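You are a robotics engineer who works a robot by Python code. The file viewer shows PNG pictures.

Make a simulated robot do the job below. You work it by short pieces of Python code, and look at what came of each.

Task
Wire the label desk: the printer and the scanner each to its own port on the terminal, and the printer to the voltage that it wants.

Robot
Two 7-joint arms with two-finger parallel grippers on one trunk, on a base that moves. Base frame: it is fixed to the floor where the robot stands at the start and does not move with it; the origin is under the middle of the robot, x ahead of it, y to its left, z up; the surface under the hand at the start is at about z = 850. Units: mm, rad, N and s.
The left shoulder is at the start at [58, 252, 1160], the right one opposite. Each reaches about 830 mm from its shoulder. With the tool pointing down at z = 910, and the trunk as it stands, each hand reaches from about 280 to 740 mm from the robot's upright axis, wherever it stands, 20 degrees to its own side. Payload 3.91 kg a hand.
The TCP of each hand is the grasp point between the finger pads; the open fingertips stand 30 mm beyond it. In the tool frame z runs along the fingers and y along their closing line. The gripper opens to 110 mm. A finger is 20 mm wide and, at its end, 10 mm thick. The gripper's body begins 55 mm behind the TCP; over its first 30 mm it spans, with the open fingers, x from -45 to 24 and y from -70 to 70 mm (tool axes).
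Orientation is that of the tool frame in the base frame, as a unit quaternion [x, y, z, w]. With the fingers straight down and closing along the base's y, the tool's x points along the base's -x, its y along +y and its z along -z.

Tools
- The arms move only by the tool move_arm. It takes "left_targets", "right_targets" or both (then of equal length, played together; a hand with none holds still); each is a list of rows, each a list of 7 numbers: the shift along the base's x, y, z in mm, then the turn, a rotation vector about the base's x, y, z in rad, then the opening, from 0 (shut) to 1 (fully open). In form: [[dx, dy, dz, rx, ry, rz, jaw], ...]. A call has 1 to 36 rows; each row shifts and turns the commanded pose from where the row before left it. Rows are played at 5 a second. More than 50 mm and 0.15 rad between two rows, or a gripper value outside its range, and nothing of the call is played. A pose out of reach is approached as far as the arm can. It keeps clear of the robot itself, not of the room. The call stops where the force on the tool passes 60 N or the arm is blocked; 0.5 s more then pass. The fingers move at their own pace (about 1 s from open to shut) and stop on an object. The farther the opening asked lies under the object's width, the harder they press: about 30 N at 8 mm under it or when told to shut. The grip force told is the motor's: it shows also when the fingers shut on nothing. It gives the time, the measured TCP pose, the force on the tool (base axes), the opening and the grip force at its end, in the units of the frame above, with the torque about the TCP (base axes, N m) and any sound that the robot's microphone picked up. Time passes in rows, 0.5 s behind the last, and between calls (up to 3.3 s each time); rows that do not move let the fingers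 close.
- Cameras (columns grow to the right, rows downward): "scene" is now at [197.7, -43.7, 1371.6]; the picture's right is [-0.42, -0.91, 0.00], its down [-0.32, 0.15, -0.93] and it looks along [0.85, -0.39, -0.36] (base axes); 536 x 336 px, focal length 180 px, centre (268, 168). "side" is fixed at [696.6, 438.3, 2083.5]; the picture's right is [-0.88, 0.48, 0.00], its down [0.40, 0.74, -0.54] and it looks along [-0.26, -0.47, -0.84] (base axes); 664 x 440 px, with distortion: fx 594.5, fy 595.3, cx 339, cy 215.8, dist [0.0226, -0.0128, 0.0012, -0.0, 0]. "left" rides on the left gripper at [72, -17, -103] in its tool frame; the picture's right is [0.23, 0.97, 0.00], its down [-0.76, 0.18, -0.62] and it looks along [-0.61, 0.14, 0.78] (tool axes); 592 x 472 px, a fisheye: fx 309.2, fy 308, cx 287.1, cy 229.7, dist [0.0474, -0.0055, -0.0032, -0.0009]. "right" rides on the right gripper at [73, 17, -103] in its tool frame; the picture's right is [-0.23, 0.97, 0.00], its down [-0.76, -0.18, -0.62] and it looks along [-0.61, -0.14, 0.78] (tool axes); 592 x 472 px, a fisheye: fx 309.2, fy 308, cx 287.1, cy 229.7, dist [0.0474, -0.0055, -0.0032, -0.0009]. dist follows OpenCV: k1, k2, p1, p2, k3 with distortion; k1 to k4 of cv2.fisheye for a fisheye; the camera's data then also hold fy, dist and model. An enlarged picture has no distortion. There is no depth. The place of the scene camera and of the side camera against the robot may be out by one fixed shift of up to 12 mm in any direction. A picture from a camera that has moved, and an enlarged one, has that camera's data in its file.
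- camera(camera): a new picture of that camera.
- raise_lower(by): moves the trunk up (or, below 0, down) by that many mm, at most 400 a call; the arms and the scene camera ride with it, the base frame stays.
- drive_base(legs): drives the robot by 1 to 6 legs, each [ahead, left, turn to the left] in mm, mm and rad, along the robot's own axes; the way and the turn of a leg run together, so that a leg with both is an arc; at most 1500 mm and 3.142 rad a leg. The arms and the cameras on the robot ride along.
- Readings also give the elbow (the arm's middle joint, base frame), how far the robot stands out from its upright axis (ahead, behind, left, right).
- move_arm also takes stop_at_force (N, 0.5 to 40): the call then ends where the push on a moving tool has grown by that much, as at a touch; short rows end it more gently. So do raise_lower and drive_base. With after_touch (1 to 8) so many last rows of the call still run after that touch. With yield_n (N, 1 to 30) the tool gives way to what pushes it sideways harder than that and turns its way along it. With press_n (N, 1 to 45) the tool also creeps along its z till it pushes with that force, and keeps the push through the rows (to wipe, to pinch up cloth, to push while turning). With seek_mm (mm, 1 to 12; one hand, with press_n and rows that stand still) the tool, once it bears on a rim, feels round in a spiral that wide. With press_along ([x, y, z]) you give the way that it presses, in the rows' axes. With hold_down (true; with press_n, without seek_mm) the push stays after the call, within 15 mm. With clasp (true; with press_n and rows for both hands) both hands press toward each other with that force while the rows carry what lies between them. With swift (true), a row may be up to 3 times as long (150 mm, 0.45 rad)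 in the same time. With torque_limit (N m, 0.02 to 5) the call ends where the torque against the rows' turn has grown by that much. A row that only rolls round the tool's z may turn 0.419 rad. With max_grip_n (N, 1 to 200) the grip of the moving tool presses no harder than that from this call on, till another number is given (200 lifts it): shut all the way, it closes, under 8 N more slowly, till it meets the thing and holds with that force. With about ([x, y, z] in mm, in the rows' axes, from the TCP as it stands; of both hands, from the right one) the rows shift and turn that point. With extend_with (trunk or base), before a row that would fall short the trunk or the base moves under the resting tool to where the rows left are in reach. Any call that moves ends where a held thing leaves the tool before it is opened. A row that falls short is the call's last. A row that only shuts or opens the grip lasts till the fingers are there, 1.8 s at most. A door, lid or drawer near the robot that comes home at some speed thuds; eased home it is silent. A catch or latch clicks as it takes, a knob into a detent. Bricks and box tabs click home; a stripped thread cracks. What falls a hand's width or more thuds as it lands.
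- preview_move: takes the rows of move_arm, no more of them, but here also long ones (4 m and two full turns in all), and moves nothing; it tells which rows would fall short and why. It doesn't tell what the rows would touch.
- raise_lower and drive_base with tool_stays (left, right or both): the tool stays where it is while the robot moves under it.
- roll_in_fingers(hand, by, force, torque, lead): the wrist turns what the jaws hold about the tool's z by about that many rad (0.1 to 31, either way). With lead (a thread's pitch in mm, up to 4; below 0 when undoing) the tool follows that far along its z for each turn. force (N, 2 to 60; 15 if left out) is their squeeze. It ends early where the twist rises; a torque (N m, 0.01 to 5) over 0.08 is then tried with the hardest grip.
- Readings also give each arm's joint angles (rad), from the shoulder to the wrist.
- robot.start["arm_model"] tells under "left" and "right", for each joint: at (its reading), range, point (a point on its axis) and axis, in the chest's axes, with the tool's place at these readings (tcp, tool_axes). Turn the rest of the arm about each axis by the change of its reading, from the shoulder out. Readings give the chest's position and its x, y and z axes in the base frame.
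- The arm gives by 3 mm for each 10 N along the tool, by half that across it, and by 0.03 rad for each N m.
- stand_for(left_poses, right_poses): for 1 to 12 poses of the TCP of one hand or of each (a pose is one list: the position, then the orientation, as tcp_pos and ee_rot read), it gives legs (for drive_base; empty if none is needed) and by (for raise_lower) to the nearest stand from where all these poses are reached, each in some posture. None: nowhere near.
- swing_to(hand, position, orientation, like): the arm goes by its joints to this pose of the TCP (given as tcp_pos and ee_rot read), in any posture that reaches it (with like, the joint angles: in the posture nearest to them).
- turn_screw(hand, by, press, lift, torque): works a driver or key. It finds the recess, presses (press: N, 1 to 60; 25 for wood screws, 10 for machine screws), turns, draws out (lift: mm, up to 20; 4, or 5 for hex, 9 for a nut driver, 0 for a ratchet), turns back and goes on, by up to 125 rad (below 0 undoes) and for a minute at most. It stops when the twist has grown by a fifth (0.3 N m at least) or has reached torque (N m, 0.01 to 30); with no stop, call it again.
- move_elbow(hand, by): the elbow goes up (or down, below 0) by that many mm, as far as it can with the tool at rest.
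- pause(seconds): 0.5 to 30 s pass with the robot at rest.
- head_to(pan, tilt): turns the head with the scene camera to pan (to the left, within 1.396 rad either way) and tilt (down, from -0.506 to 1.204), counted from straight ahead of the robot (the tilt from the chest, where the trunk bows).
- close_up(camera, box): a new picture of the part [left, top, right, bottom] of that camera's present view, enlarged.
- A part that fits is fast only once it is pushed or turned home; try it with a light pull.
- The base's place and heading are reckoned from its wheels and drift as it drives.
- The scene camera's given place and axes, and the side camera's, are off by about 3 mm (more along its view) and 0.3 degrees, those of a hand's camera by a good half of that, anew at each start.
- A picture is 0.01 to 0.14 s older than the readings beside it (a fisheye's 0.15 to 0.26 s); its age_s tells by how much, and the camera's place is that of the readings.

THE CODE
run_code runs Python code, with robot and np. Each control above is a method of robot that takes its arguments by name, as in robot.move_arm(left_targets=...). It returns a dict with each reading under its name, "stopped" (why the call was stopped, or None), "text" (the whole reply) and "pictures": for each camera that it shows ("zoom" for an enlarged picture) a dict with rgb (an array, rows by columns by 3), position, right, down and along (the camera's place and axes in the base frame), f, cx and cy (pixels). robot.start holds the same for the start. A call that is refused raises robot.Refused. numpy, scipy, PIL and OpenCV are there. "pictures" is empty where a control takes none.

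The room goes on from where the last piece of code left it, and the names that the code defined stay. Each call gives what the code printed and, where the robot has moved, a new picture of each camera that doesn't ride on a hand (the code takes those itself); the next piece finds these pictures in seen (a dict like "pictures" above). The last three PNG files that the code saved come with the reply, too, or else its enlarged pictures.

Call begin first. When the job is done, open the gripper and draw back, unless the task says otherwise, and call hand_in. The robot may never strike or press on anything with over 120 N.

Request:
begin()

```text
The code runs in /workdir/runs/start0.
t: 0.0
left_tcp_pos: [432.5, -8.0, 1214.9]
left_ee_rot: [-0.001, 1.0, 0.001, 0.0]
left_wrist_force: [-0.3, -0.2, -0.1]
left_wrist_torque: [0.01, -0.02, 0.04]
left_finger_gap: 110.2
left_gripper_force: 0.0
left_joint angles: [2.442, 0.159, -1.388, 1.459, -1.145, 1.85, -1.737]
left_elbow: [355.1, 273.7, 1309.7]
right_tcp_pos: [214.7, -206.8, 1253.5]
right_ee_rot: [0.0, 1.0, 0.0, 0.0]
right_wrist_force: [-0.3, -0.3, 0.4]
right_wrist_torque: [0.03, 0.0, 0.03]
right_finger_gap: 110.1
right_gripper_force: 0.0
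right_joint angles: [2.459, 0.777, -0.873, 2.26, -0.565, 2.011, -1.283]
right_elbow: [276.5, -470.5, 1293.2]
trunk travel left (down, up): [-422.0, 92.0]
robot x, y, heading: [7.0, 0.4, 0.001]
stands out: [477.0, 281.0, 342.0, 546.0]
chest position: [40.3, -0.1, 1168.3]
chest axes: [[0.9104, 0.0, -0.4137], [0.0, 1.0, 0.0], [0.4137, 0.0, 0.9104]]
head pan, tilt: [-0.433, 0.363]
at 0 s; pictures: scene, side
```

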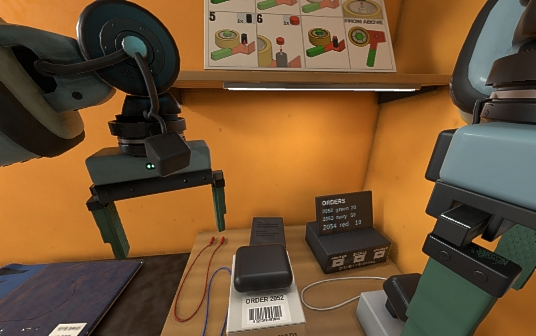

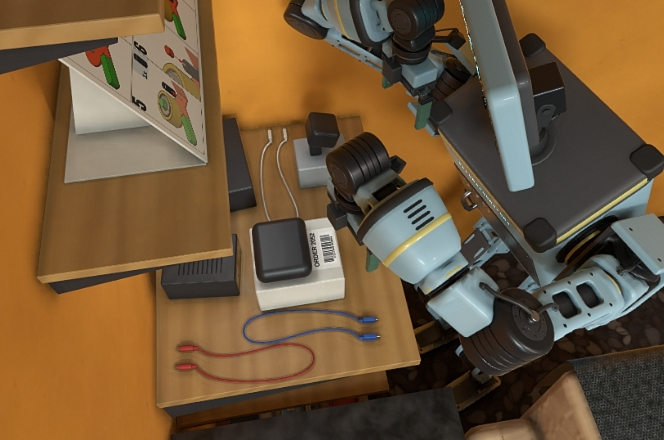

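```python
from PIL import Image
import cv2
def save(p,name,scale=1):
    im=Image.fromarray(p['rgb'] if isinstance(p,dict) else p)
    if scale!=1: im=im.resize((int(im.width*scale),int(im.height*scale)),Image.LANCZOS)
    im.save(name)
r=robot.close_up(camera='scene',box=[290,180,410,290]); print(r['text']); z1=r['pictures']['zoom']; save(z1,'z1.png')
r=robot.close_up(camera='scene',box=[160,200,330,336]); z2=r['pictures']['zoom']; save(z2,'z2.png')
r=robot.close_up(camera='side',box=[140,100,440,420]); z3=r['pictures']['zoom']; save(z3,'z3.png')
print({k:(v if k!='rgb' else v.shape) for k,v in z1.items()})
print(robot.start.keys())
print(robot.start['arm_model'])
```

```text
3.06 times; it has an f, cx and cy of its own
{'position': array([ 197.7,  -43.7, 1371.6]), 'right': array([-0.4194, -0.9078,  0.    ]), 'down': array([-0.3227,  0.1491, -0.9347]), 'along': array([ 0.8485, -0.392 , -0.3554]), 'f': 548.7, 'cx': 17.5, 'cy': -36.7, 'age_s': 0.022, 'rgb': (336, 536, 3)}
dict_keys(['stopped', 'text', 't', 'left_tcp_pos', 'left_ee_rot', 'left_wrist_force', 'left_wrist_torque', 'left_finger_gap', 'left_gripper_force', 'left_joint angles', 'left_elbow', 'right_tcp_pos', 'right_ee_rot', 'right_wrist_force', 'right_wrist_torque', 'right_finger_gap', 'right_gripper_force', 'right_joint angles', 'right_elbow', 'trunk travel left (down, up)', 'robot x, y, heading', 'stands out', 'chest position', 'chest axes', 'head pan, tilt', 'pictures', 'arm_model'])
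{'left': {'at': [2.44119, 0.15865, -1.38806, 1.45962, -1.14581, 1.85057, -1.73713], 'range': [[-1.15192, 2.96706], [-0.40143, 2.56563], [-2.56563, 2.56563], [0.03491, 2.51327], [-2.86234, 2.86234], [-2.00713, 2.00713], [-3.00197, 3.00197]], 'point': [[20.0, 182.0, 0.0], [20.0, 252.0, 0.0], [83.5, 267.8, 75.4], [230.7, 275.5, 258.3], [252.9, 190.3, 311.3], [259.6, -7.7, 377.8], [282.3, -7.7, 327.7]], 'axis': [[0.0, -1.0, 0.0], [-0.7646, 0.0, 0.6446], [-0.6365, -0.158, -0.755], [0.7703, -0.1795, -0.6119], [-0.032, 0.9475, -0.3182], [0.8978, 0.1671, 0.4074], [-0.4133, 0.0004, 0.9106]], 'slides': [False, False, False, False, False, False, False], 'tcp': [338.1, -7.7, 204.8], 'tool_axes': [[-0.9106, -0.0016, -0.4133], [-0.0013, 1.0, -0.001], [0.4133, -0.0004, -0.9106]]}, 'right': {'at': [2.45969, 0.7758, -0.87179, 2.2602, -0.56584, 2.00992, -1.28247], 'range': [[-1.15192, 2.96706], [-0.40143, 2.56563], [-2.56563, 2.56563], [0.03491, 2.51327], [-2.86234, 2.86234], [-2.00713, 2.00713], [-3.00197, 3.00197]], 'point': [[20.0, -182.0, 0.0], [20.0, -252.0, 0.0], [64.9, -321.9, 55.3], [164.9, -468.7, 209.1], [131.8, -389.2, 265.3], [46.0, -208.1, 324.1], [68.8, -208.0, 274.0]], 'axis': [[0.0, -1.0, 0.0], [0.7764, 0.0, -0.6303], [0.4499, -0.7003, 0.5542], [-0.8783, -0.4593, 0.1326], [-0.4109, 0.8671, 0.2815], [-0.8724, -0.2844, -0.3976], [0.4143, 0.0015, -0.9101]], 'slides': [False, False, False, False, False, False, False], 'tcp': [124.7, -207.8, 151.2], 'tool_axes': [[-0.9101, 0.0, -0.4143], [-0.0006, 1.0, 0.0013], [0.4143, 0.0015, -0.9101]]}}
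at 0 s; pictures: z1.png, z2.png, z3.png
```

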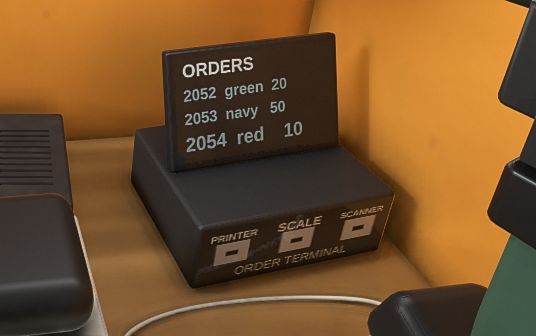

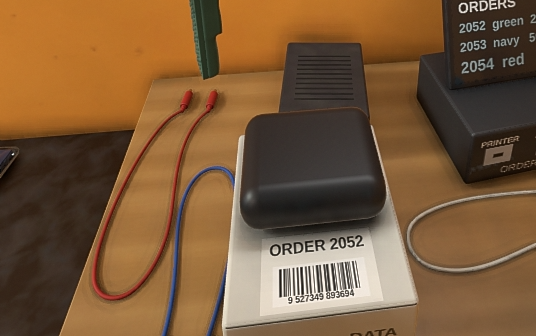

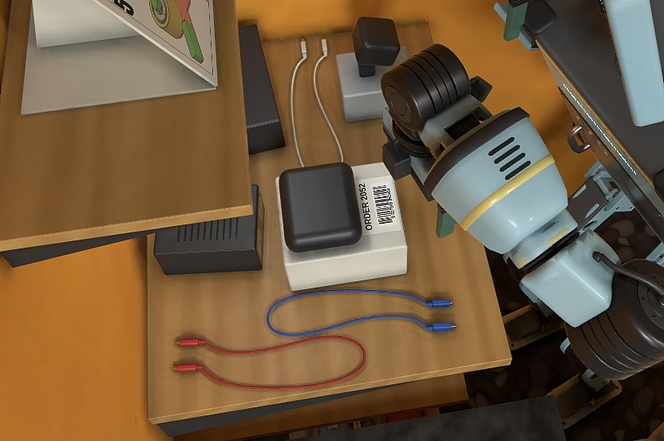

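```python
from scipy.spatial.transform import Rotation as R
np.set_printoptions(precision=2,suppress=True)
def ray(p,u,v):
    u=float(u);v=float(v)
    fx=p['f']; fy=p.get('fy',fx)
    K=np.array([[fx,0,p['cx']],[0,fy,p['cy']],[0,0,1]],float)
    if 'dist' in p and p['dist'] is not None:
        pts=np.array([[[u,v]]],float)
        if 'fish' in str(p.get('model','')):
            x,y=cv2.fisheye.undistortPoints(pts,K,np.array(p['dist'],float))[0,0]
        else:
            x,y=cv2.undistortPoints(pts,K,np.array(p['dist'],float))[0,0]
    else:
        x=(u-p['cx'])/fx; y=(v-p['cy'])/fy
    d=x*np.array(p['right'])+y*np.array(p['down'])+np.array(p['along'])
    return np.array(p['position'],float), d/np.linalg.norm(d)
def onz(p,u,v,z):
    o,d=ray(p,u,v); return o+d*(z-o[2])/d[2]
def onplane(p,u,v,p0,n):
    o,d=ray(p,u,v); n=np.array(n,float); return o+d*((np.array(p0)-o)@n)/(d@n)
def proj(p,X):
    X=np.atleast_2d(np.array(X,float))-np.array(p['position'])
    c=np.stack([X@np.array(p['right']),X@np.array(p['down']),X@np.array(p['along'])],1)
    fx=p['f']; fy=p.get('fy',fx)
    K=np.array([[fx,0,p['cx']],[0,fy,p['cy']],[0,0,1]],float)
    if 'dist' in p and p['dist'] is not None:
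        if 'fish' in str(p.get('model','')):
            out=cv2.fisheye.projectPoints(c.reshape(-1,1,3),np.zeros(3),np.zeros(3),K,np.array(p['dist'],float))[0]
        else:
            out=cv2.projectPoints(c.reshape(-1,1,3),np.zeros(3),np.zeros(3),K,np.array(p['dist'],float))[0]
        return out.reshape(-1,2)
    return np.stack([c[:,0]/c[:,2]*fx+p['cx'],c[:,1]/c[:,2]*fy+p['cy']],1)
def tri(obs):
    A=np.zeros((3,3));b=np.zeros(3);rs=[]
    for p,u,v in obs:
        o,d=ray(p,u,v);M=np.eye(3)-np.outer(d,d);A+=M;b+=M@o;rs.append((o,M))
    X=np.linalg.solve(A,b)
    return X,[round(float(np.linalg.norm(M@(X-o))),2) for o,M in rs]
side0=robot.start['pictures']['side']; scene0=robot.start['pictures']['scene']
print({k:v for k,v in side0.items() if k!='rgb'})
r=robot.head_to(pan=-0.3,tilt=0.7); print(r['text'])
L0=robot.camera(camera='left')['pictures']['left']; R0=robot.camera(camera='right')['pictures']['right']
print({k:v for k,v in L0.items() if k!='rgb'})
save(L0,'l.png',1.5); save(R0,'r.png',1.5)
```

```text
{'position': array([ 696.6,  438.3, 2083.5]), 'right': array([-0.88,  0.48,  0.  ]), 'down': array([ 0.4 ,  0.74, -0.54]), 'along': array([-0.26, -0.47, -0.84]), 'f': 594.5, 'cx': 339.0, 'cy': 215.8, 'fy': 595.3, 'dist': array([ 0.02, -0.01,  0.  , -0.  ,  0.  ]), 'model': 'radial', 'age_s': 0.063}
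t: 1.0
left_tcp_pos: [432.6, -8.0, 1214.9]
left_ee_rot: [-0.001, 1.0, 0.001, 0.0]
left_wrist_force: [0.7, -0.4, -0.4]
left_wrist_torque: [-0.01, 0.01, 0.06]
left_finger_gap: 110.2
left_gripper_force: 0.2
left_joint angles: [2.442, 0.159, -1.388, 1.459, -1.145, 1.85, -1.737]
left_elbow: [357.1, 276.3, 1309.0]
right_tcp_pos: [214.7, -206.8, 1253.5]
right_ee_rot: [0.0, 1.0, 0.0, 0.0]
right_wrist_force: [1.3, 0.1, -0.5]
right_wrist_torque: [0.0, 0.02, 0.01]
right_finger_gap: 110.1
right_gripper_force: 0.0
right_joint angles: [2.459, 0.777, -0.873, 2.26, -0.565, 2.011, -1.283]
right_elbow: [276.5, -470.5, 1293.2]
trunk travel left (down, up): [-422.0, 92.0]
robot x, y, heading: [7.0, 0.4, 0.001]
stands out: [477.0, 281.0, 342.0, 546.0]
chest position: [40.3, -0.1, 1168.4]
chest axes: [[0.9104, 0.0, -0.4137], [0.0, 1.0, 0.0], [0.4137, 0.0, 0.9104]]
head pan, tilt: [-0.421, 0.393]
cut short: leg 1
{'position': array([ 358.4,  -23.4, 1318.8]), 'right': array([-0.23,  0.97, -0.  ]), 'down': array([0.76, 0.18, 0.62]), 'along': array([ 0.61,  0.14, -0.78]), 'f': 309.2, 'cx': 287.1, 'cy': 229.7, 'fy': 308.0, 'dist': array([ 0.05, -0.01, -0.  , -0.  ]), 'model': 'fisheye', 'age_s': 0.222}
at 1 s; pictures: scene, side, l.png, r.png
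```

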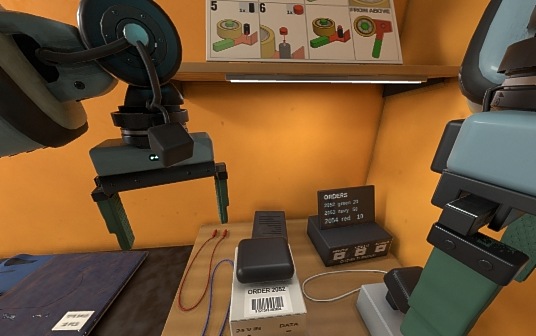

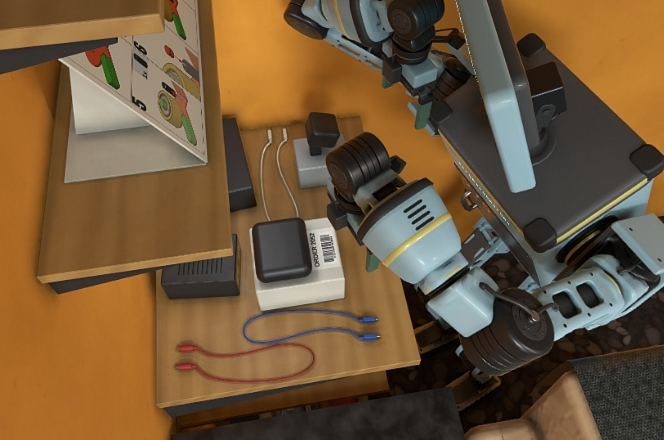

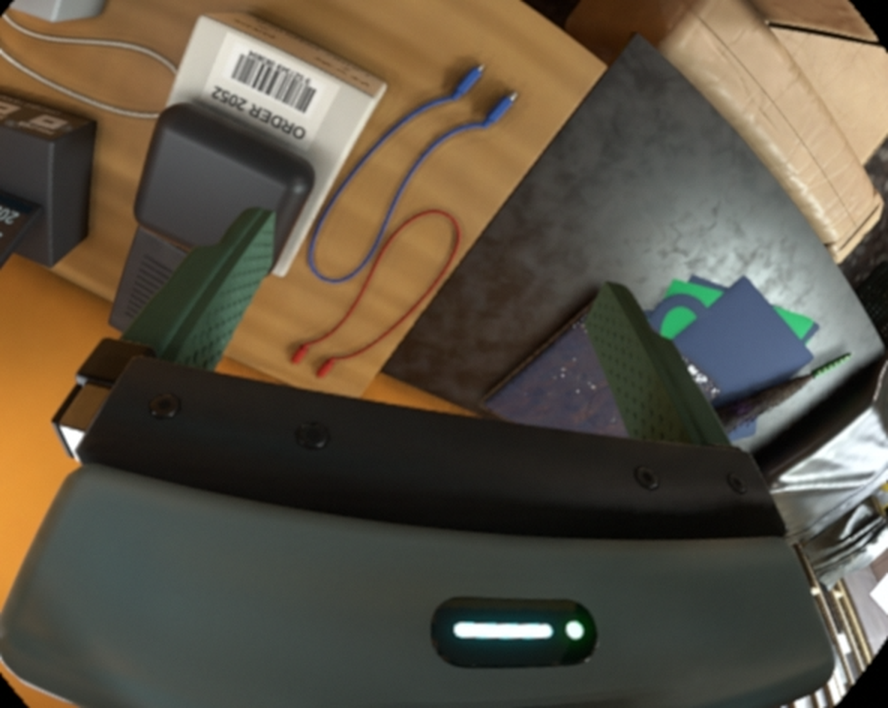

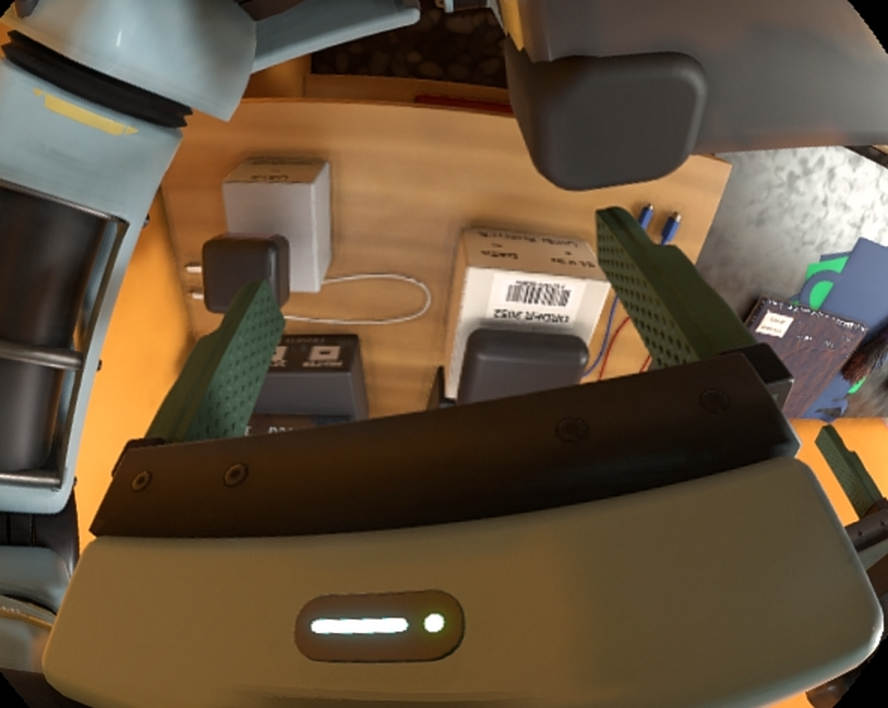

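```python
s=side0
for n,(u,v) in dict(tabFL=(420,363),tabBL=(157,407),tabFR=(377,115),tabBR=(214,132),red1=(186,349),red2=(185,367),blue1=(368,320),blue2=(370,337),wh1=(270,136),wh2=(284,134),prFLbot=(344,298),prBLbot=(260,311),psFL=(240,295),psBL=(168,299),termFL=(256,206)).items():
    print(n,onz(s,u,v,850))
r=robot.close_up(camera='right',box=[130,80,250,200]); save(r['pictures']['zoom'],'z1.png')
r=robot.close_up(camera='right',box=[290,130,420,240]); save(np.rot90(r['pictures']['zoom']['rgb'],2),'z2.png')
r=robot.close_up(camera='side',box=[160,295,400,400]); z3=r['pictures']['zoom']; save(z3,'z3.png',1.5)
```

```text
tabFL [347.55 153.65 850.  ]
tabBL [867.61 -24.21 850.  ]
tabFR [  74.5  -492.95  850.  ]
tabBR [ 492.57 -649.37  850.  ]
red1 [ 773.07 -111.52  850.  ]
red2 [788.73 -75.33 850.  ]
blue1 [396.28  17.26 850.  ]
blue2 [412.05  53.41 850.  ]
wh1 [ 365.51 -564.96  850.  ]
wh2 [ 329.39 -553.4   850.  ]
prFLbot [417.64 -54.34 850.  ]
prBLbot [ 597.5  -115.82  850.  ]
psFL [ 621.29 -172.95  850.  ]
psBL [ 767.61 -241.18  850.  ]
termFL [ 490.82 -376.64  850.  ]
at 1 s; pictures: z1.png, z2.png, z3.png
```

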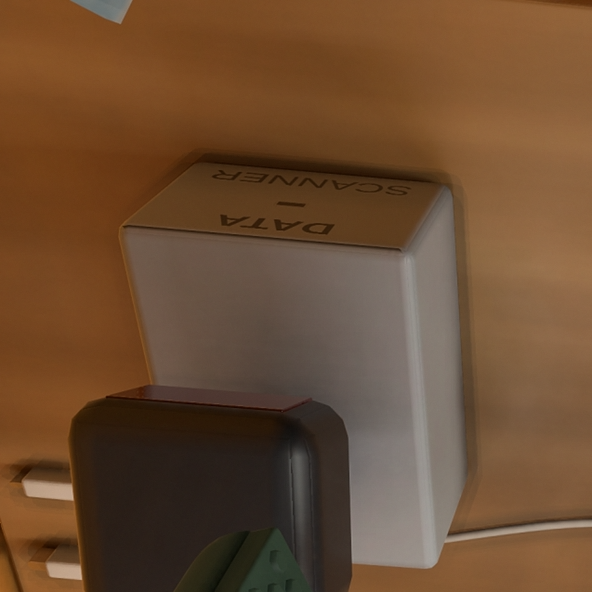

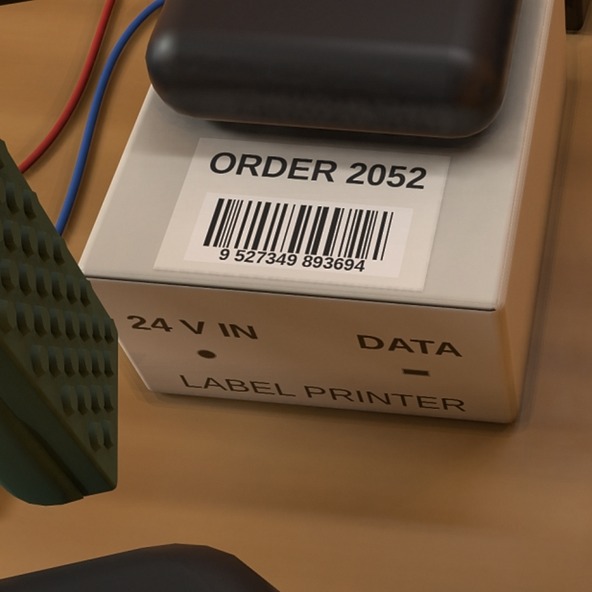

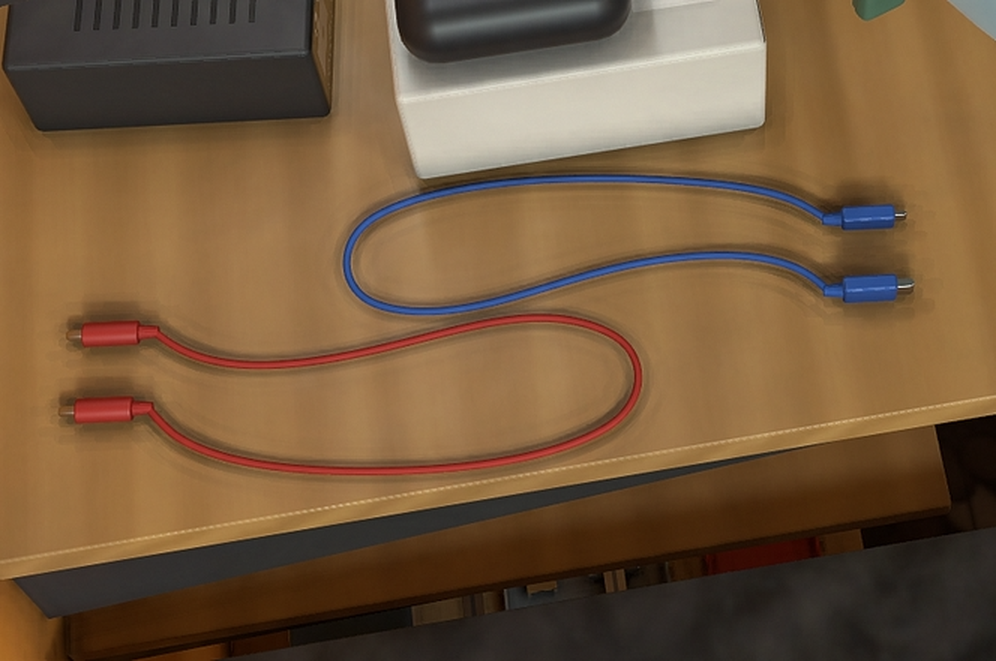

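```python
r=robot.close_up(camera='side',box=[150,215,290,315]); zA=r['pictures']['zoom']; save(zA,'z1.png',1.5)
r=robot.close_up(camera='side',box=[200,100,380,230]); zB=r['pictures']['zoom']; save(zB,'z2.png',1.5)
r=robot.close_up(camera='left',box=[0,0,260,260]); zC=r['pictures']['zoom']; save(zC,'z3.png',1.5)
```

```text
at 1 s; pictures: z1.png, z2.png, z3.png
```

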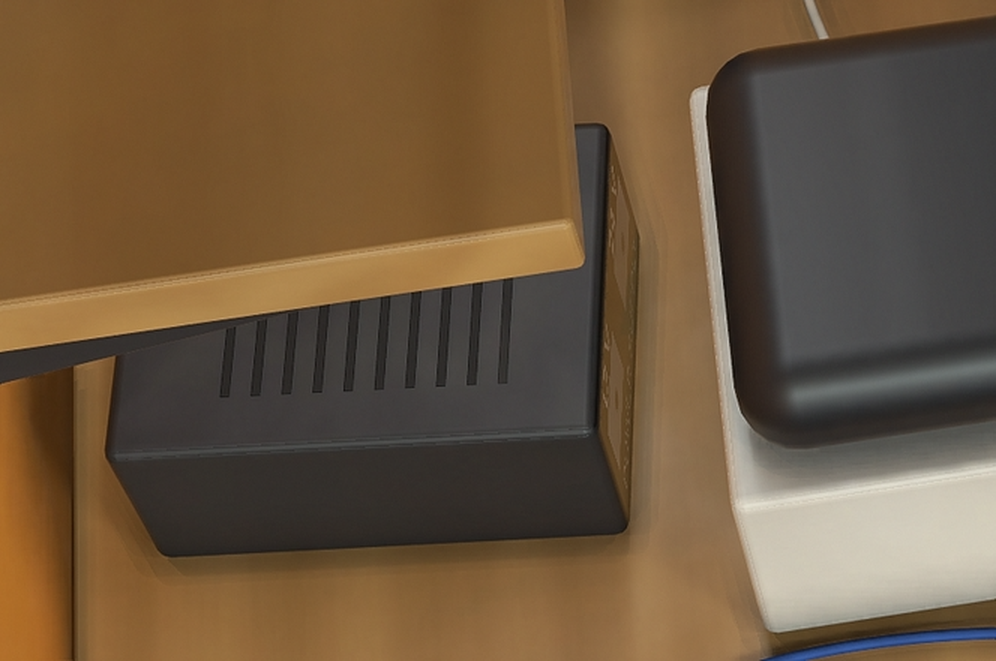

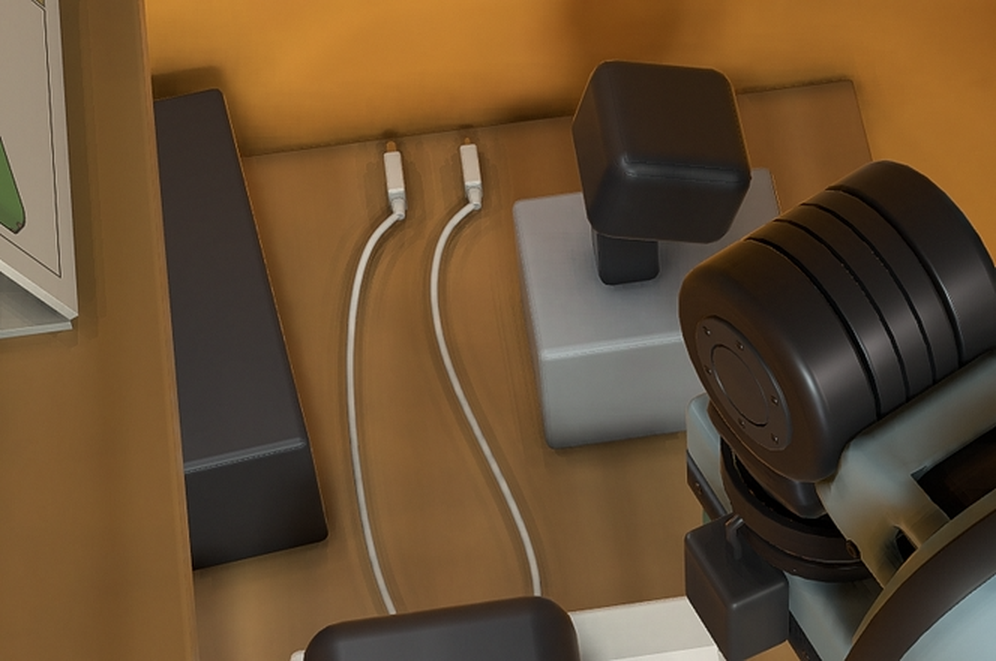

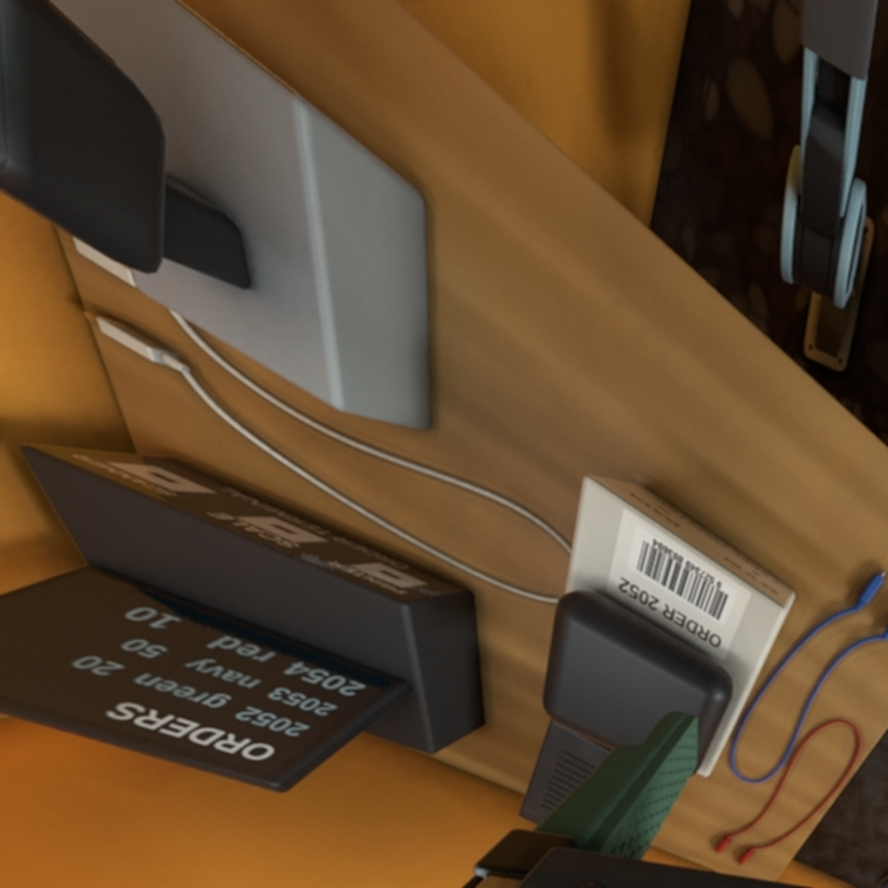

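```python
TH=np.radians(-18.9)
Rd=R.from_euler('z',TH).as_matrix()
def D(p): return Rd.T@np.array(p,float)   # base->desk
def B(p): return Rd@np.array(p,float)
def dz(p,u,v,z=850,s=1.5): return D(onz(p,u/s,v/s,z))
print('desk right edge',dz(zB,243,157),dz(zB,850,80))
print('white',dz(zB,392,140,855),dz(zB,398,215,855),dz(zB,467,138,855),dz(zB,474,205,855))
print('scanner BL',dz(zB,548,447),'term FL',dz(zB,327,540))
print('ps',dz(zA,628,531),dz(zA,165,556),dz(zA,638,240),'printer BL',dz(zA,768,631))
print('desk back',dz(zA,75,370),dz(zA,75,650))
for n,(u,v) in dict(tabFL=(420,363),tabBL=(157,407),red1=(186,349),red2=(185,367),blue1=(368,320),blue2=(370,337),prFLbot=(344,298),prBLbot=(260,311)).items():
    print(n,D(onz(s,u,v,850)))
AM=robot.start['arm_model']
def fk(hand,q,rd):
    m=AM[hand]; T=np.eye(4); pts=[]
    for i in range(7):
        p=np.array(m['point'][i]);a=np.array(m['axis'][i]);a=a/np.linalg.norm(a)
        pts.append((T@np.r_[p,1])[:3])
        Rm=R.from_rotvec(a*(q[i]-m['at'][i])).as_matrix()
        Ti=np.eye(4);Ti[:3,:3]=Rm;Ti[:3,3]=p-Rm@p
        T=T@Ti
    tcp=(T@np.r_[m['tcp'],1])[:3]; ax=T[:3,:3]@np.array(m['tool_axes']).T
    C=np.array(rd['chest axes']).T; c=np.array(rd['chest position'])
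    return c+C@tcp, C@ax, [c+C@p for p in pts]
for h in ['left','right']:
    t,ax,pts=fk(h,robot.start[h+'_joint angles'],robot.start)
    print(h,t,ax); print(np.array([D(p) for p in pts]))
```

```text
desk right edge [ 607.03 -447.18  850.  ] [ 278.89 -447.48  850.  ]
white [ 527.67 -441.52  855.  ] [ 529.83 -389.88  855.  ] [ 488.19 -436.34  855.  ] [ 489.89 -390.04  855.  ]
scanner BL [ 471.59 -233.59  850.  ] term FL [ 585.22 -196.31  850.  ]
ps [644.43  38.41 850.  ] [800.94  21.72 850.  ] [632.22 -74.96 850.  ] printer BL [600.66  83.1  850.  ]
desk back [831.09 -55.34 850.  ] [831.29  51.57 850.  ]
tabFL [279.04 257.94 850.  ]
tabBL [828.67 258.13 850.  ]
red1 [767.51 144.91 850.  ]
red2 [770.6  184.21 850.  ]
blue1 [369.32 144.69 850.  ]
blue2 [372.54 184.   850.  ]
prFLbot [412.72  83.87 850.  ]
prBLbot [602.8   83.96 850.  ]
left [ 432.88   -7.8  1215.31] [[-1. -0. -0.]
 [-0.  1. -0.]
 [ 0. -0. -1.]]
[[  -3.57  191.04 1160.03]
 [ -26.24  257.27 1160.03]
 [  52.8   301.07 1202.47]
 [ 248.56  376.32 1308.26]
 [ 316.05  309.43 1347.39]
 [ 412.08  133.08 1405.28]
 [ 412.05  133.   1350.28]]
right [ 216.53 -208.33 1254.15] [[-1.  0. -0.]
 [ 0.  1.  0.]
 [ 0.  0. -1.]]
[[ 114.34 -153.33 1160.03]
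 [ 137.01 -219.56 1160.03]
 [ 219.95 -265.13 1191.71]
 [ 413.83 -354.13 1290.16]
 [ 381.78 -281.06 1355.02]
 [ 272.61 -126.92 1444.12]
 [ 272.52 -126.92 1389.08]]
at 1 s; pictures: none, as the robot has not moved
```

```python
state={'rd':r if 'left_tcp_pos' in r else robot.start}
def upd(r):
    if 'left_tcp_pos' in r: state['rd']=r
    return r
def pose(h):
    rd=state['rd']; return np.array(rd[h+'_tcp_pos'],float), R.from_quat(rd[h+'_ee_rot'])
def ori(yaw=0,pitch=0,roll=0):
    # desk-frame heading (deg) of the tool's -x; pitch>0: fingers point forward-down; roll about the forward axis
    R0=R.from_matrix(np.diag([-1.,1,-1]))
    return R.from_euler('z',TH+np.radians(yaw))*R.from_euler('x',np.radians(roll))*R.from_euler('y',-np.radians(pitch))*R0
def rows_to(p0,R0,p1,R1,jaw,step=30,rstep=0.1,nmin=1):
    dp=p1-p0; rv=(R1*R0.inv()).as_rotvec()
    n=int(max(nmin,np.ceil(np.linalg.norm(dp)/step),np.ceil(np.linalg.norm(rv)/rstep)))
    return [[*map(float,dp/n),*map(float,rv/n),float(jaw)] for i in range(n)]
def brief(r,h=None):
    for hh in ([h] if h else ['left','right']):
        print(hh,'tcpD',D(r[hh+'_tcp_pos']),'F_D',D(r[hh+'_wrist_force']),'gap',r[hh+'_finger_gap'],'gf',r[hh+'_gripper_force'],'elbowD',D(r[hh+'_elbow']),'q',r[hh+'_joint angles'])
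    if r.get('stopped'): print('STOPPED',r['stopped'])
    known=('t:','left_','right_','trunk travel','robot x','stands out','chest ','head pan')
    for l in r['text'].split('\n'):
        if not l.startswith(known): print('  |',l)
r=upd(robot.pause(seconds=0.5)); brief(r)
p,Rr=pose('right')
pv=robot.preview_move(right_targets=rows_to(p,Rr,B([300,-100,1130]),ori(0),1))
print(pv.keys()); print(pv['text'])
```

```text
left tcpD [ 411.77  132.53 1214.9 ] F_D [-0.22  0.03 -0.1 ] gap 110.2 gf 0.0 elbowD [ 249.24  376.32 1308.5 ] q [2.442, 0.159, -1.388, 1.459, -1.145, 1.85, -1.737]
right tcpD [ 270.11 -126.11 1253.5 ] F_D [ 0.29 -0.22  0.  ] gap 110.1 gf 0.0 elbowD [ 414.   -355.57 1293.2 ] q [2.459, 0.777, -0.873, 2.26, -0.565, 2.011, -1.283]
dict_keys(['stopped', 'text', 'right hand would fall short', 'pictures'])
right hand would fall short: row 4, 5 (row 4: the arm would meet the robot's body; short by 3.0 mm and 0.0 rad; the last pose is in reach with the trunk moved by -50.0 mm; with extend_with the robot looks for a place from which the rows are in reach)
at 2 s; pictures: scene, side
```

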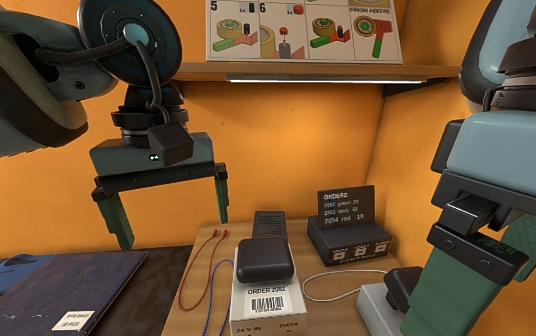

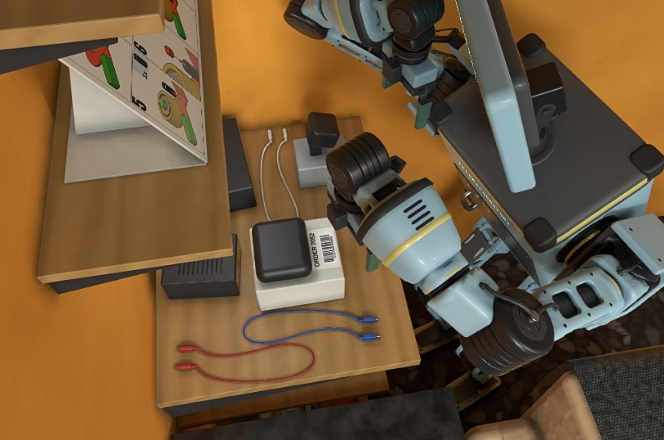

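```python
def ony(p,u,v,y): return D(onplane(p,u,v,B([0,y,0]),B([0,1,0])))
def onx(p,u,v,x): return D(onplane(p,u,v,B([x,0,0]),B([1,0,0])))
print('shelf corner top',ony(zA,570/1.5,220/1.5,258),'bottom',ony(zA,583/1.5,265/1.5,258), 'back',ony(side0,38,278,258))
print('upper shelf',ony(side0,163,15,258))
sc=seen['scene']
for uv in [(200,62),(200,72),(450,70),(450,79),(228,78),(422,82)]:
    print(uv,onx(sc,*uv,580))
print('wall corner',onx(sc,384,100,835),onx(sc,372,180,835))
r=upd(robot.head_to(pan=0.5,tilt=0.393)); print(r['head pan, tilt'],r['stopped'])
save(robot.camera(camera='scene')['pictures']['scene'],'a.png',1.5)
```

```text
shelf corner top [ 589.9   258.   1435.29] bottom [ 590.09  258.   1417.72] back [ 823.8   258.   1431.01]
upper shelf [ 586.48  258.   1788.43]
(200, 62) [ 580.    111.25 1420.7 ]
(200, 72) [ 580.    113.49 1404.82]
(450, 70) [ 580.   -383.59 1412.91]
(450, 79) [ 580.   -390.59 1396.47]
(228, 78) [ 580.     64.   1395.35]
(422, 82) [ 580.   -329.71 1390.55]
wall corner [ 835.   -443.51 1347.66] [ 835.   -472.53 1033.55]
[0.499, 0.393] None
at 4 s; pictures: scene, side, a.png
```

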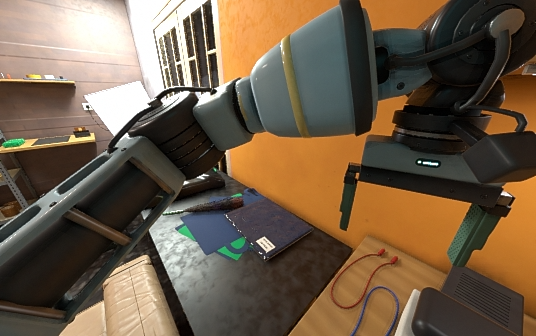

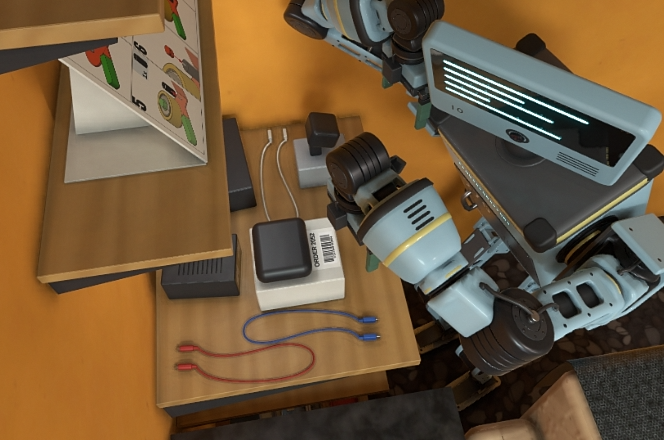

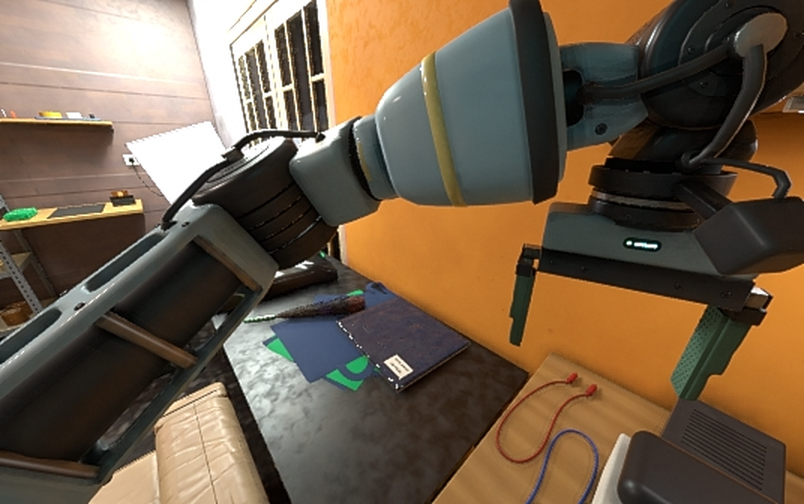

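```python
def mv(h,rows,**kw):
    out=None
    for i in range(0,len(rows),36):
        out=upd(robot.move_arm(**{h+'_targets':rows[i:i+36]},**kw))
        if out.get('stopped'): break
    return out
JAW={'left':1.0,'right':1.0}
def goto(h,pD=None,Rt=None,jaw=None,step=25,rstep=0.08,quiet=False,check=True,**kw):
    p0,R0=pose(h)
    p1=p0 if pD is None else B(pD); R1=R0 if Rt is None else Rt
    if jaw is None: jaw=JAW[h]
    rows=rows_to(p0,R0,p1,R1,jaw,step,rstep)
    if check and len(rows)<=36:
        pv=robot.preview_move(**{h+'_targets':rows})
        if 'row' in str(pv.get(h+' hand would fall short','')):
            print('PREVIEW:',pv['text']); raise RuntimeError('would fall short')
    JAW[h]=jaw
    r=mv(h,rows,**kw)
    if not quiet: brief(r,h)
    return r
def cam(c): return robot.camera(camera=c)['pictures'][c]
def zoom(c,box): return robot.close_up(camera=c,box=[int(b) for b in box])['pictures']['zoom']
def up(p): return np.ascontiguousarray(np.rot90(p['rgb'],2))
p,Rr=pose('left')
print(robot.preview_move(left_targets=rows_to(p,Rr,B([450,130,1070]),ori(0),1)))
goto('left',[450,130,1070],ori(0))
L1=cam('left'); save(L1,'a.png',1.5)
```

```text
{'stopped': None, 'text': 'every row is in reach', 'every row is in reach': '', 'pictures': {}}
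left tcpD [ 448.86  129.79 1069.9 ] F_D [ 0.35 -0.41  0.5 ] gap 110.2 gf 0.1 elbowD [ 272.3   383.69 1242.9 ] q [2.248, 0.155, -1.576, 1.534, -1.326, 1.611, -2.087]
  | left joints allow a turn about the tool's z of: [0.873, -5.585]
at 6 s; pictures: scene, side, a.png
```

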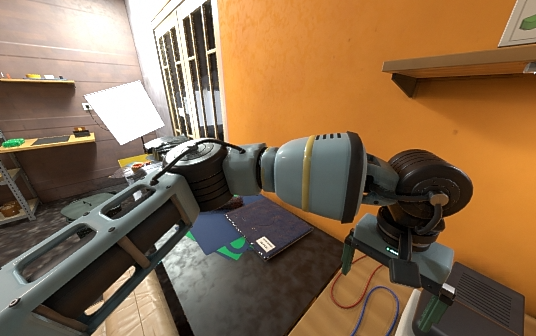

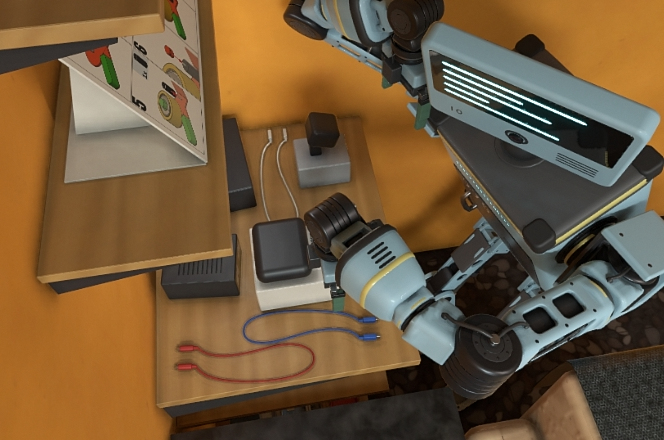

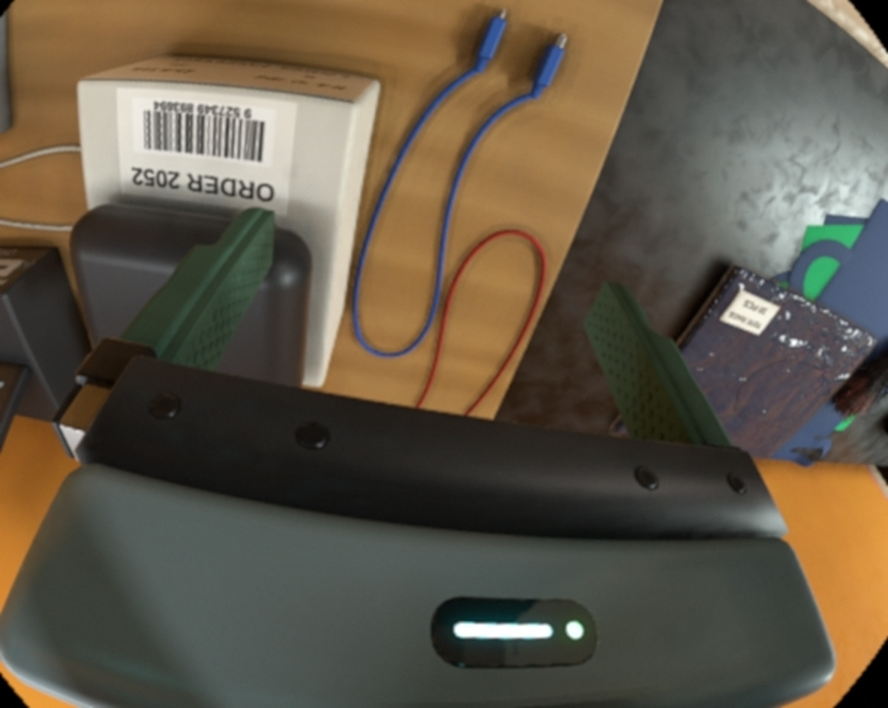

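```python
from PIL import ImageDraw
def rectify(p,o,eu,ev,ur,vr,res,grid=10,lab=True):
    # picture on plane o+u*eu+v*ev (desk frame); u runs right from ur[0] to ur[1], v runs down from vr[0] to vr[1]
    nu=int(abs(ur[1]-ur[0])*res); nv=int(abs(vr[1]-vr[0])*res)
    us=np.linspace(ur[0],ur[1],nu); vs=np.linspace(vr[0],vr[1],nv)
    U,V=np.meshgrid(us,vs)
    P=np.array(o,float)+U[...,None]*np.array(eu,float)+V[...,None]*np.array(ev,float)
    uv=proj(p,P.reshape(-1,3)@Rd.T).reshape(nv,nu,2).astype(np.float32)
    im=cv2.remap(p['rgb'],uv[...,0],uv[...,1],cv2.INTER_CUBIC)
    im=Image.fromarray(im); d=ImageDraw.Draw(im,'RGBA')
    if grid:
        for u in np.arange(np.ceil(min(ur)/grid)*grid,max(ur),grid):
            x=(u-ur[0])/(ur[1]-ur[0])*(nu-1); d.line([(x,0),(x,nv)],fill=(0,255,255,70)); d.text((x+1,0),'%d'%u,fill=(255,255,0,255))
        for v in np.arange(np.ceil(min(vr)/grid)*grid,max(vr),grid):
            y=(v-vr[0])/(vr[1]-vr[0])*(nv-1); d.line([(0,y),(nu,y)],fill=(0,255,255,70)); d.text((0,y),'%d'%v,fill=(255,255,0,255))
    return np.array(im)
def top(p,z,xr,yr,res,grid=10):  # x' up, y' left
    return rectify(p,[0,0,z],[0,1,0],[1,0,0],(max(yr),min(yr)),(max(xr),min(xr)),res,grid)
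def zat(c,XD,half,full=None):
    if full is None: full=cam(c)
    u,v=proj(full,B(XD))[0]; H,W=full['rgb'].shape[:2]
    hv=half if c in('left','right') else half*H/W
    u=np.clip(u,half,W-half); v=np.clip(v,hv,H-hv)
    return zoom(c,[u-half,v-hv,u+half,v+hv])
zb=zat('left',[370,165,856],45,L1); save(zb,'a.png',1.5)
save(top(zb,856,(330,420),(120,210),9),'b.png')
save(top(L1,852,(290,700),(-120,270),2.2,50),'c.png')
```

```text
at 6 s; pictures: a.png, b.png, c.png
```

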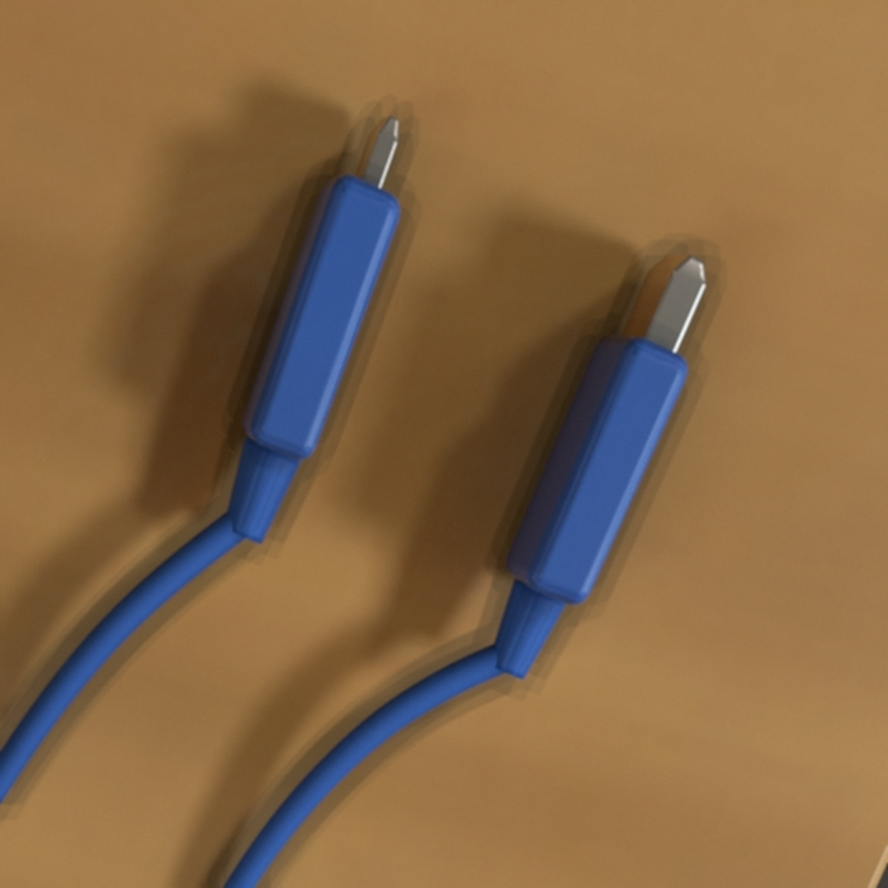

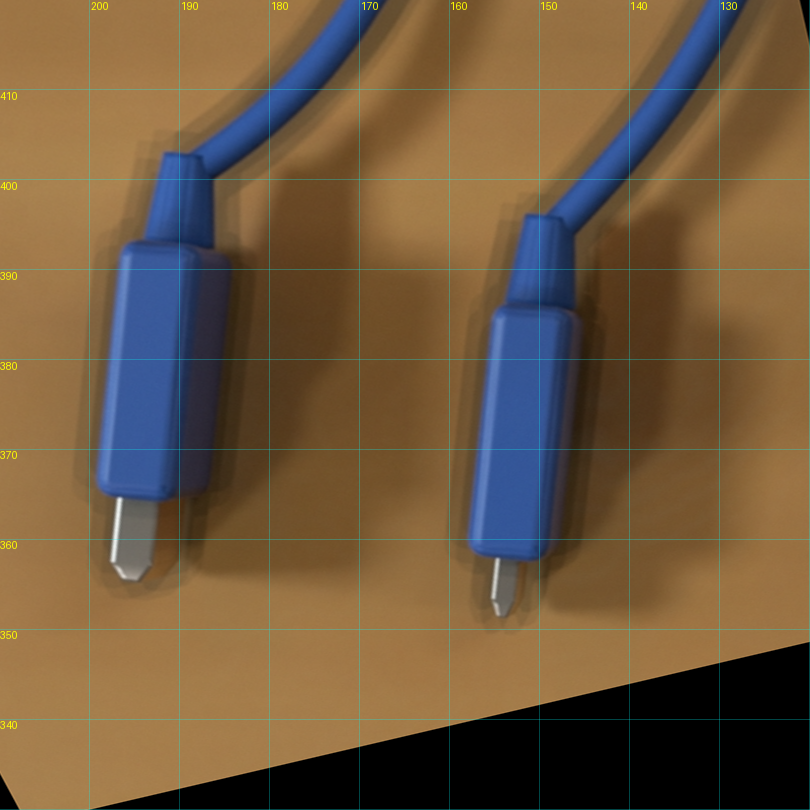

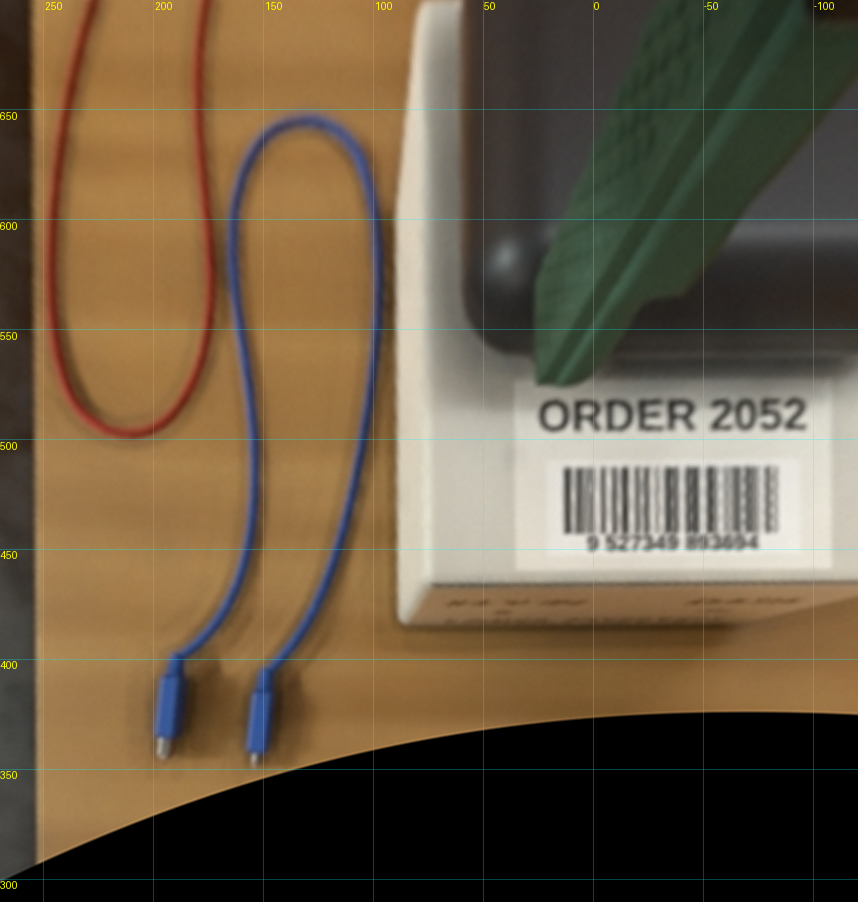

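```python
r=upd(robot.head_to(pan=0.0,tilt=0.393))
p,Rr=pose('left')
for tgt,pt in [([340,160,940],25),([360,160,940],25),([380,160,940],25)]:
    print(tgt,robot.preview_move(left_targets=rows_to(p,Rr,B(tgt),ori(0,pt),1))['text'])
```

```text
[340, 160, 940] every row is in reach
[360, 160, 940] every row is in reach
[380, 160, 940] every row is in reach
at 8 s; pictures: scene, side
```

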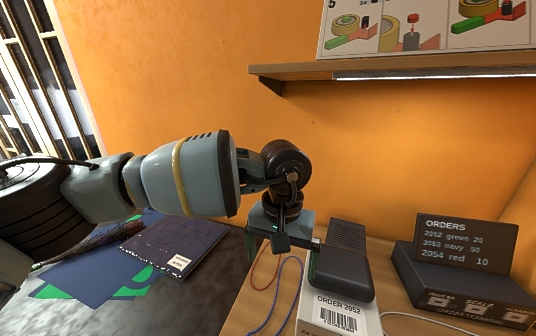

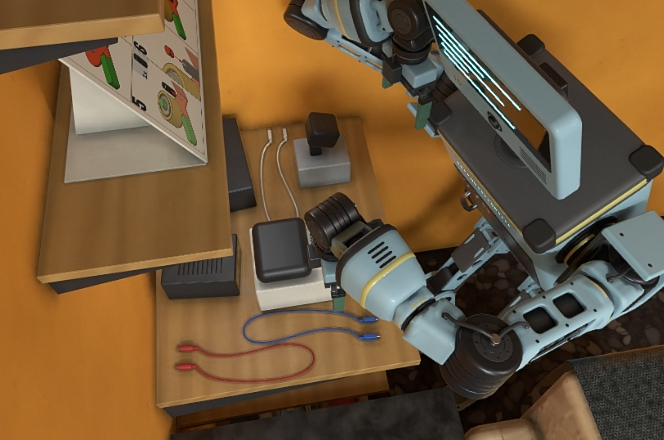

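```python
goto('left',[335,160,1020],ori(0,20))
goto('left',[330,160,935],ori(0,25))
L2=cam('left'); save(up(L2),'a.png',1.5)
zb2=zat('left',[368,174,856],50,L2); save(up(zb2),'b.png',1.5)
zp2=zat('left',[412,10,885],70,L2); save(up(zp2),'c.png',1.5)
```

```text
left tcpD [ 334.6   161.28 1019.1 ] F_D [ 0.04 -0.73  0.4 ] gap 110.2 gf 0.1 elbowD [ 224.21  463.94 1233.7 ] q [2.248, 0.438, -1.653, 2.316, -1.747, 1.431, -1.571]
  | left joints allow a turn about the tool's z of: [1.396, -4.712]
left tcpD [329.25 158.07 935.6 ] F_D [-0.85 -0.29 -0.3 ] gap 110.2 gf 0.1 elbowD [ 239.98  457.08 1182.8 ] q [2.108, 0.4, -1.848, 2.372, -2.114, 1.391, -1.405]
  | left joints allow a turn about the tool's z of: [2.269, -4.887]
at 11 s; pictures: scene, side, a.png, b.png, c.png
```

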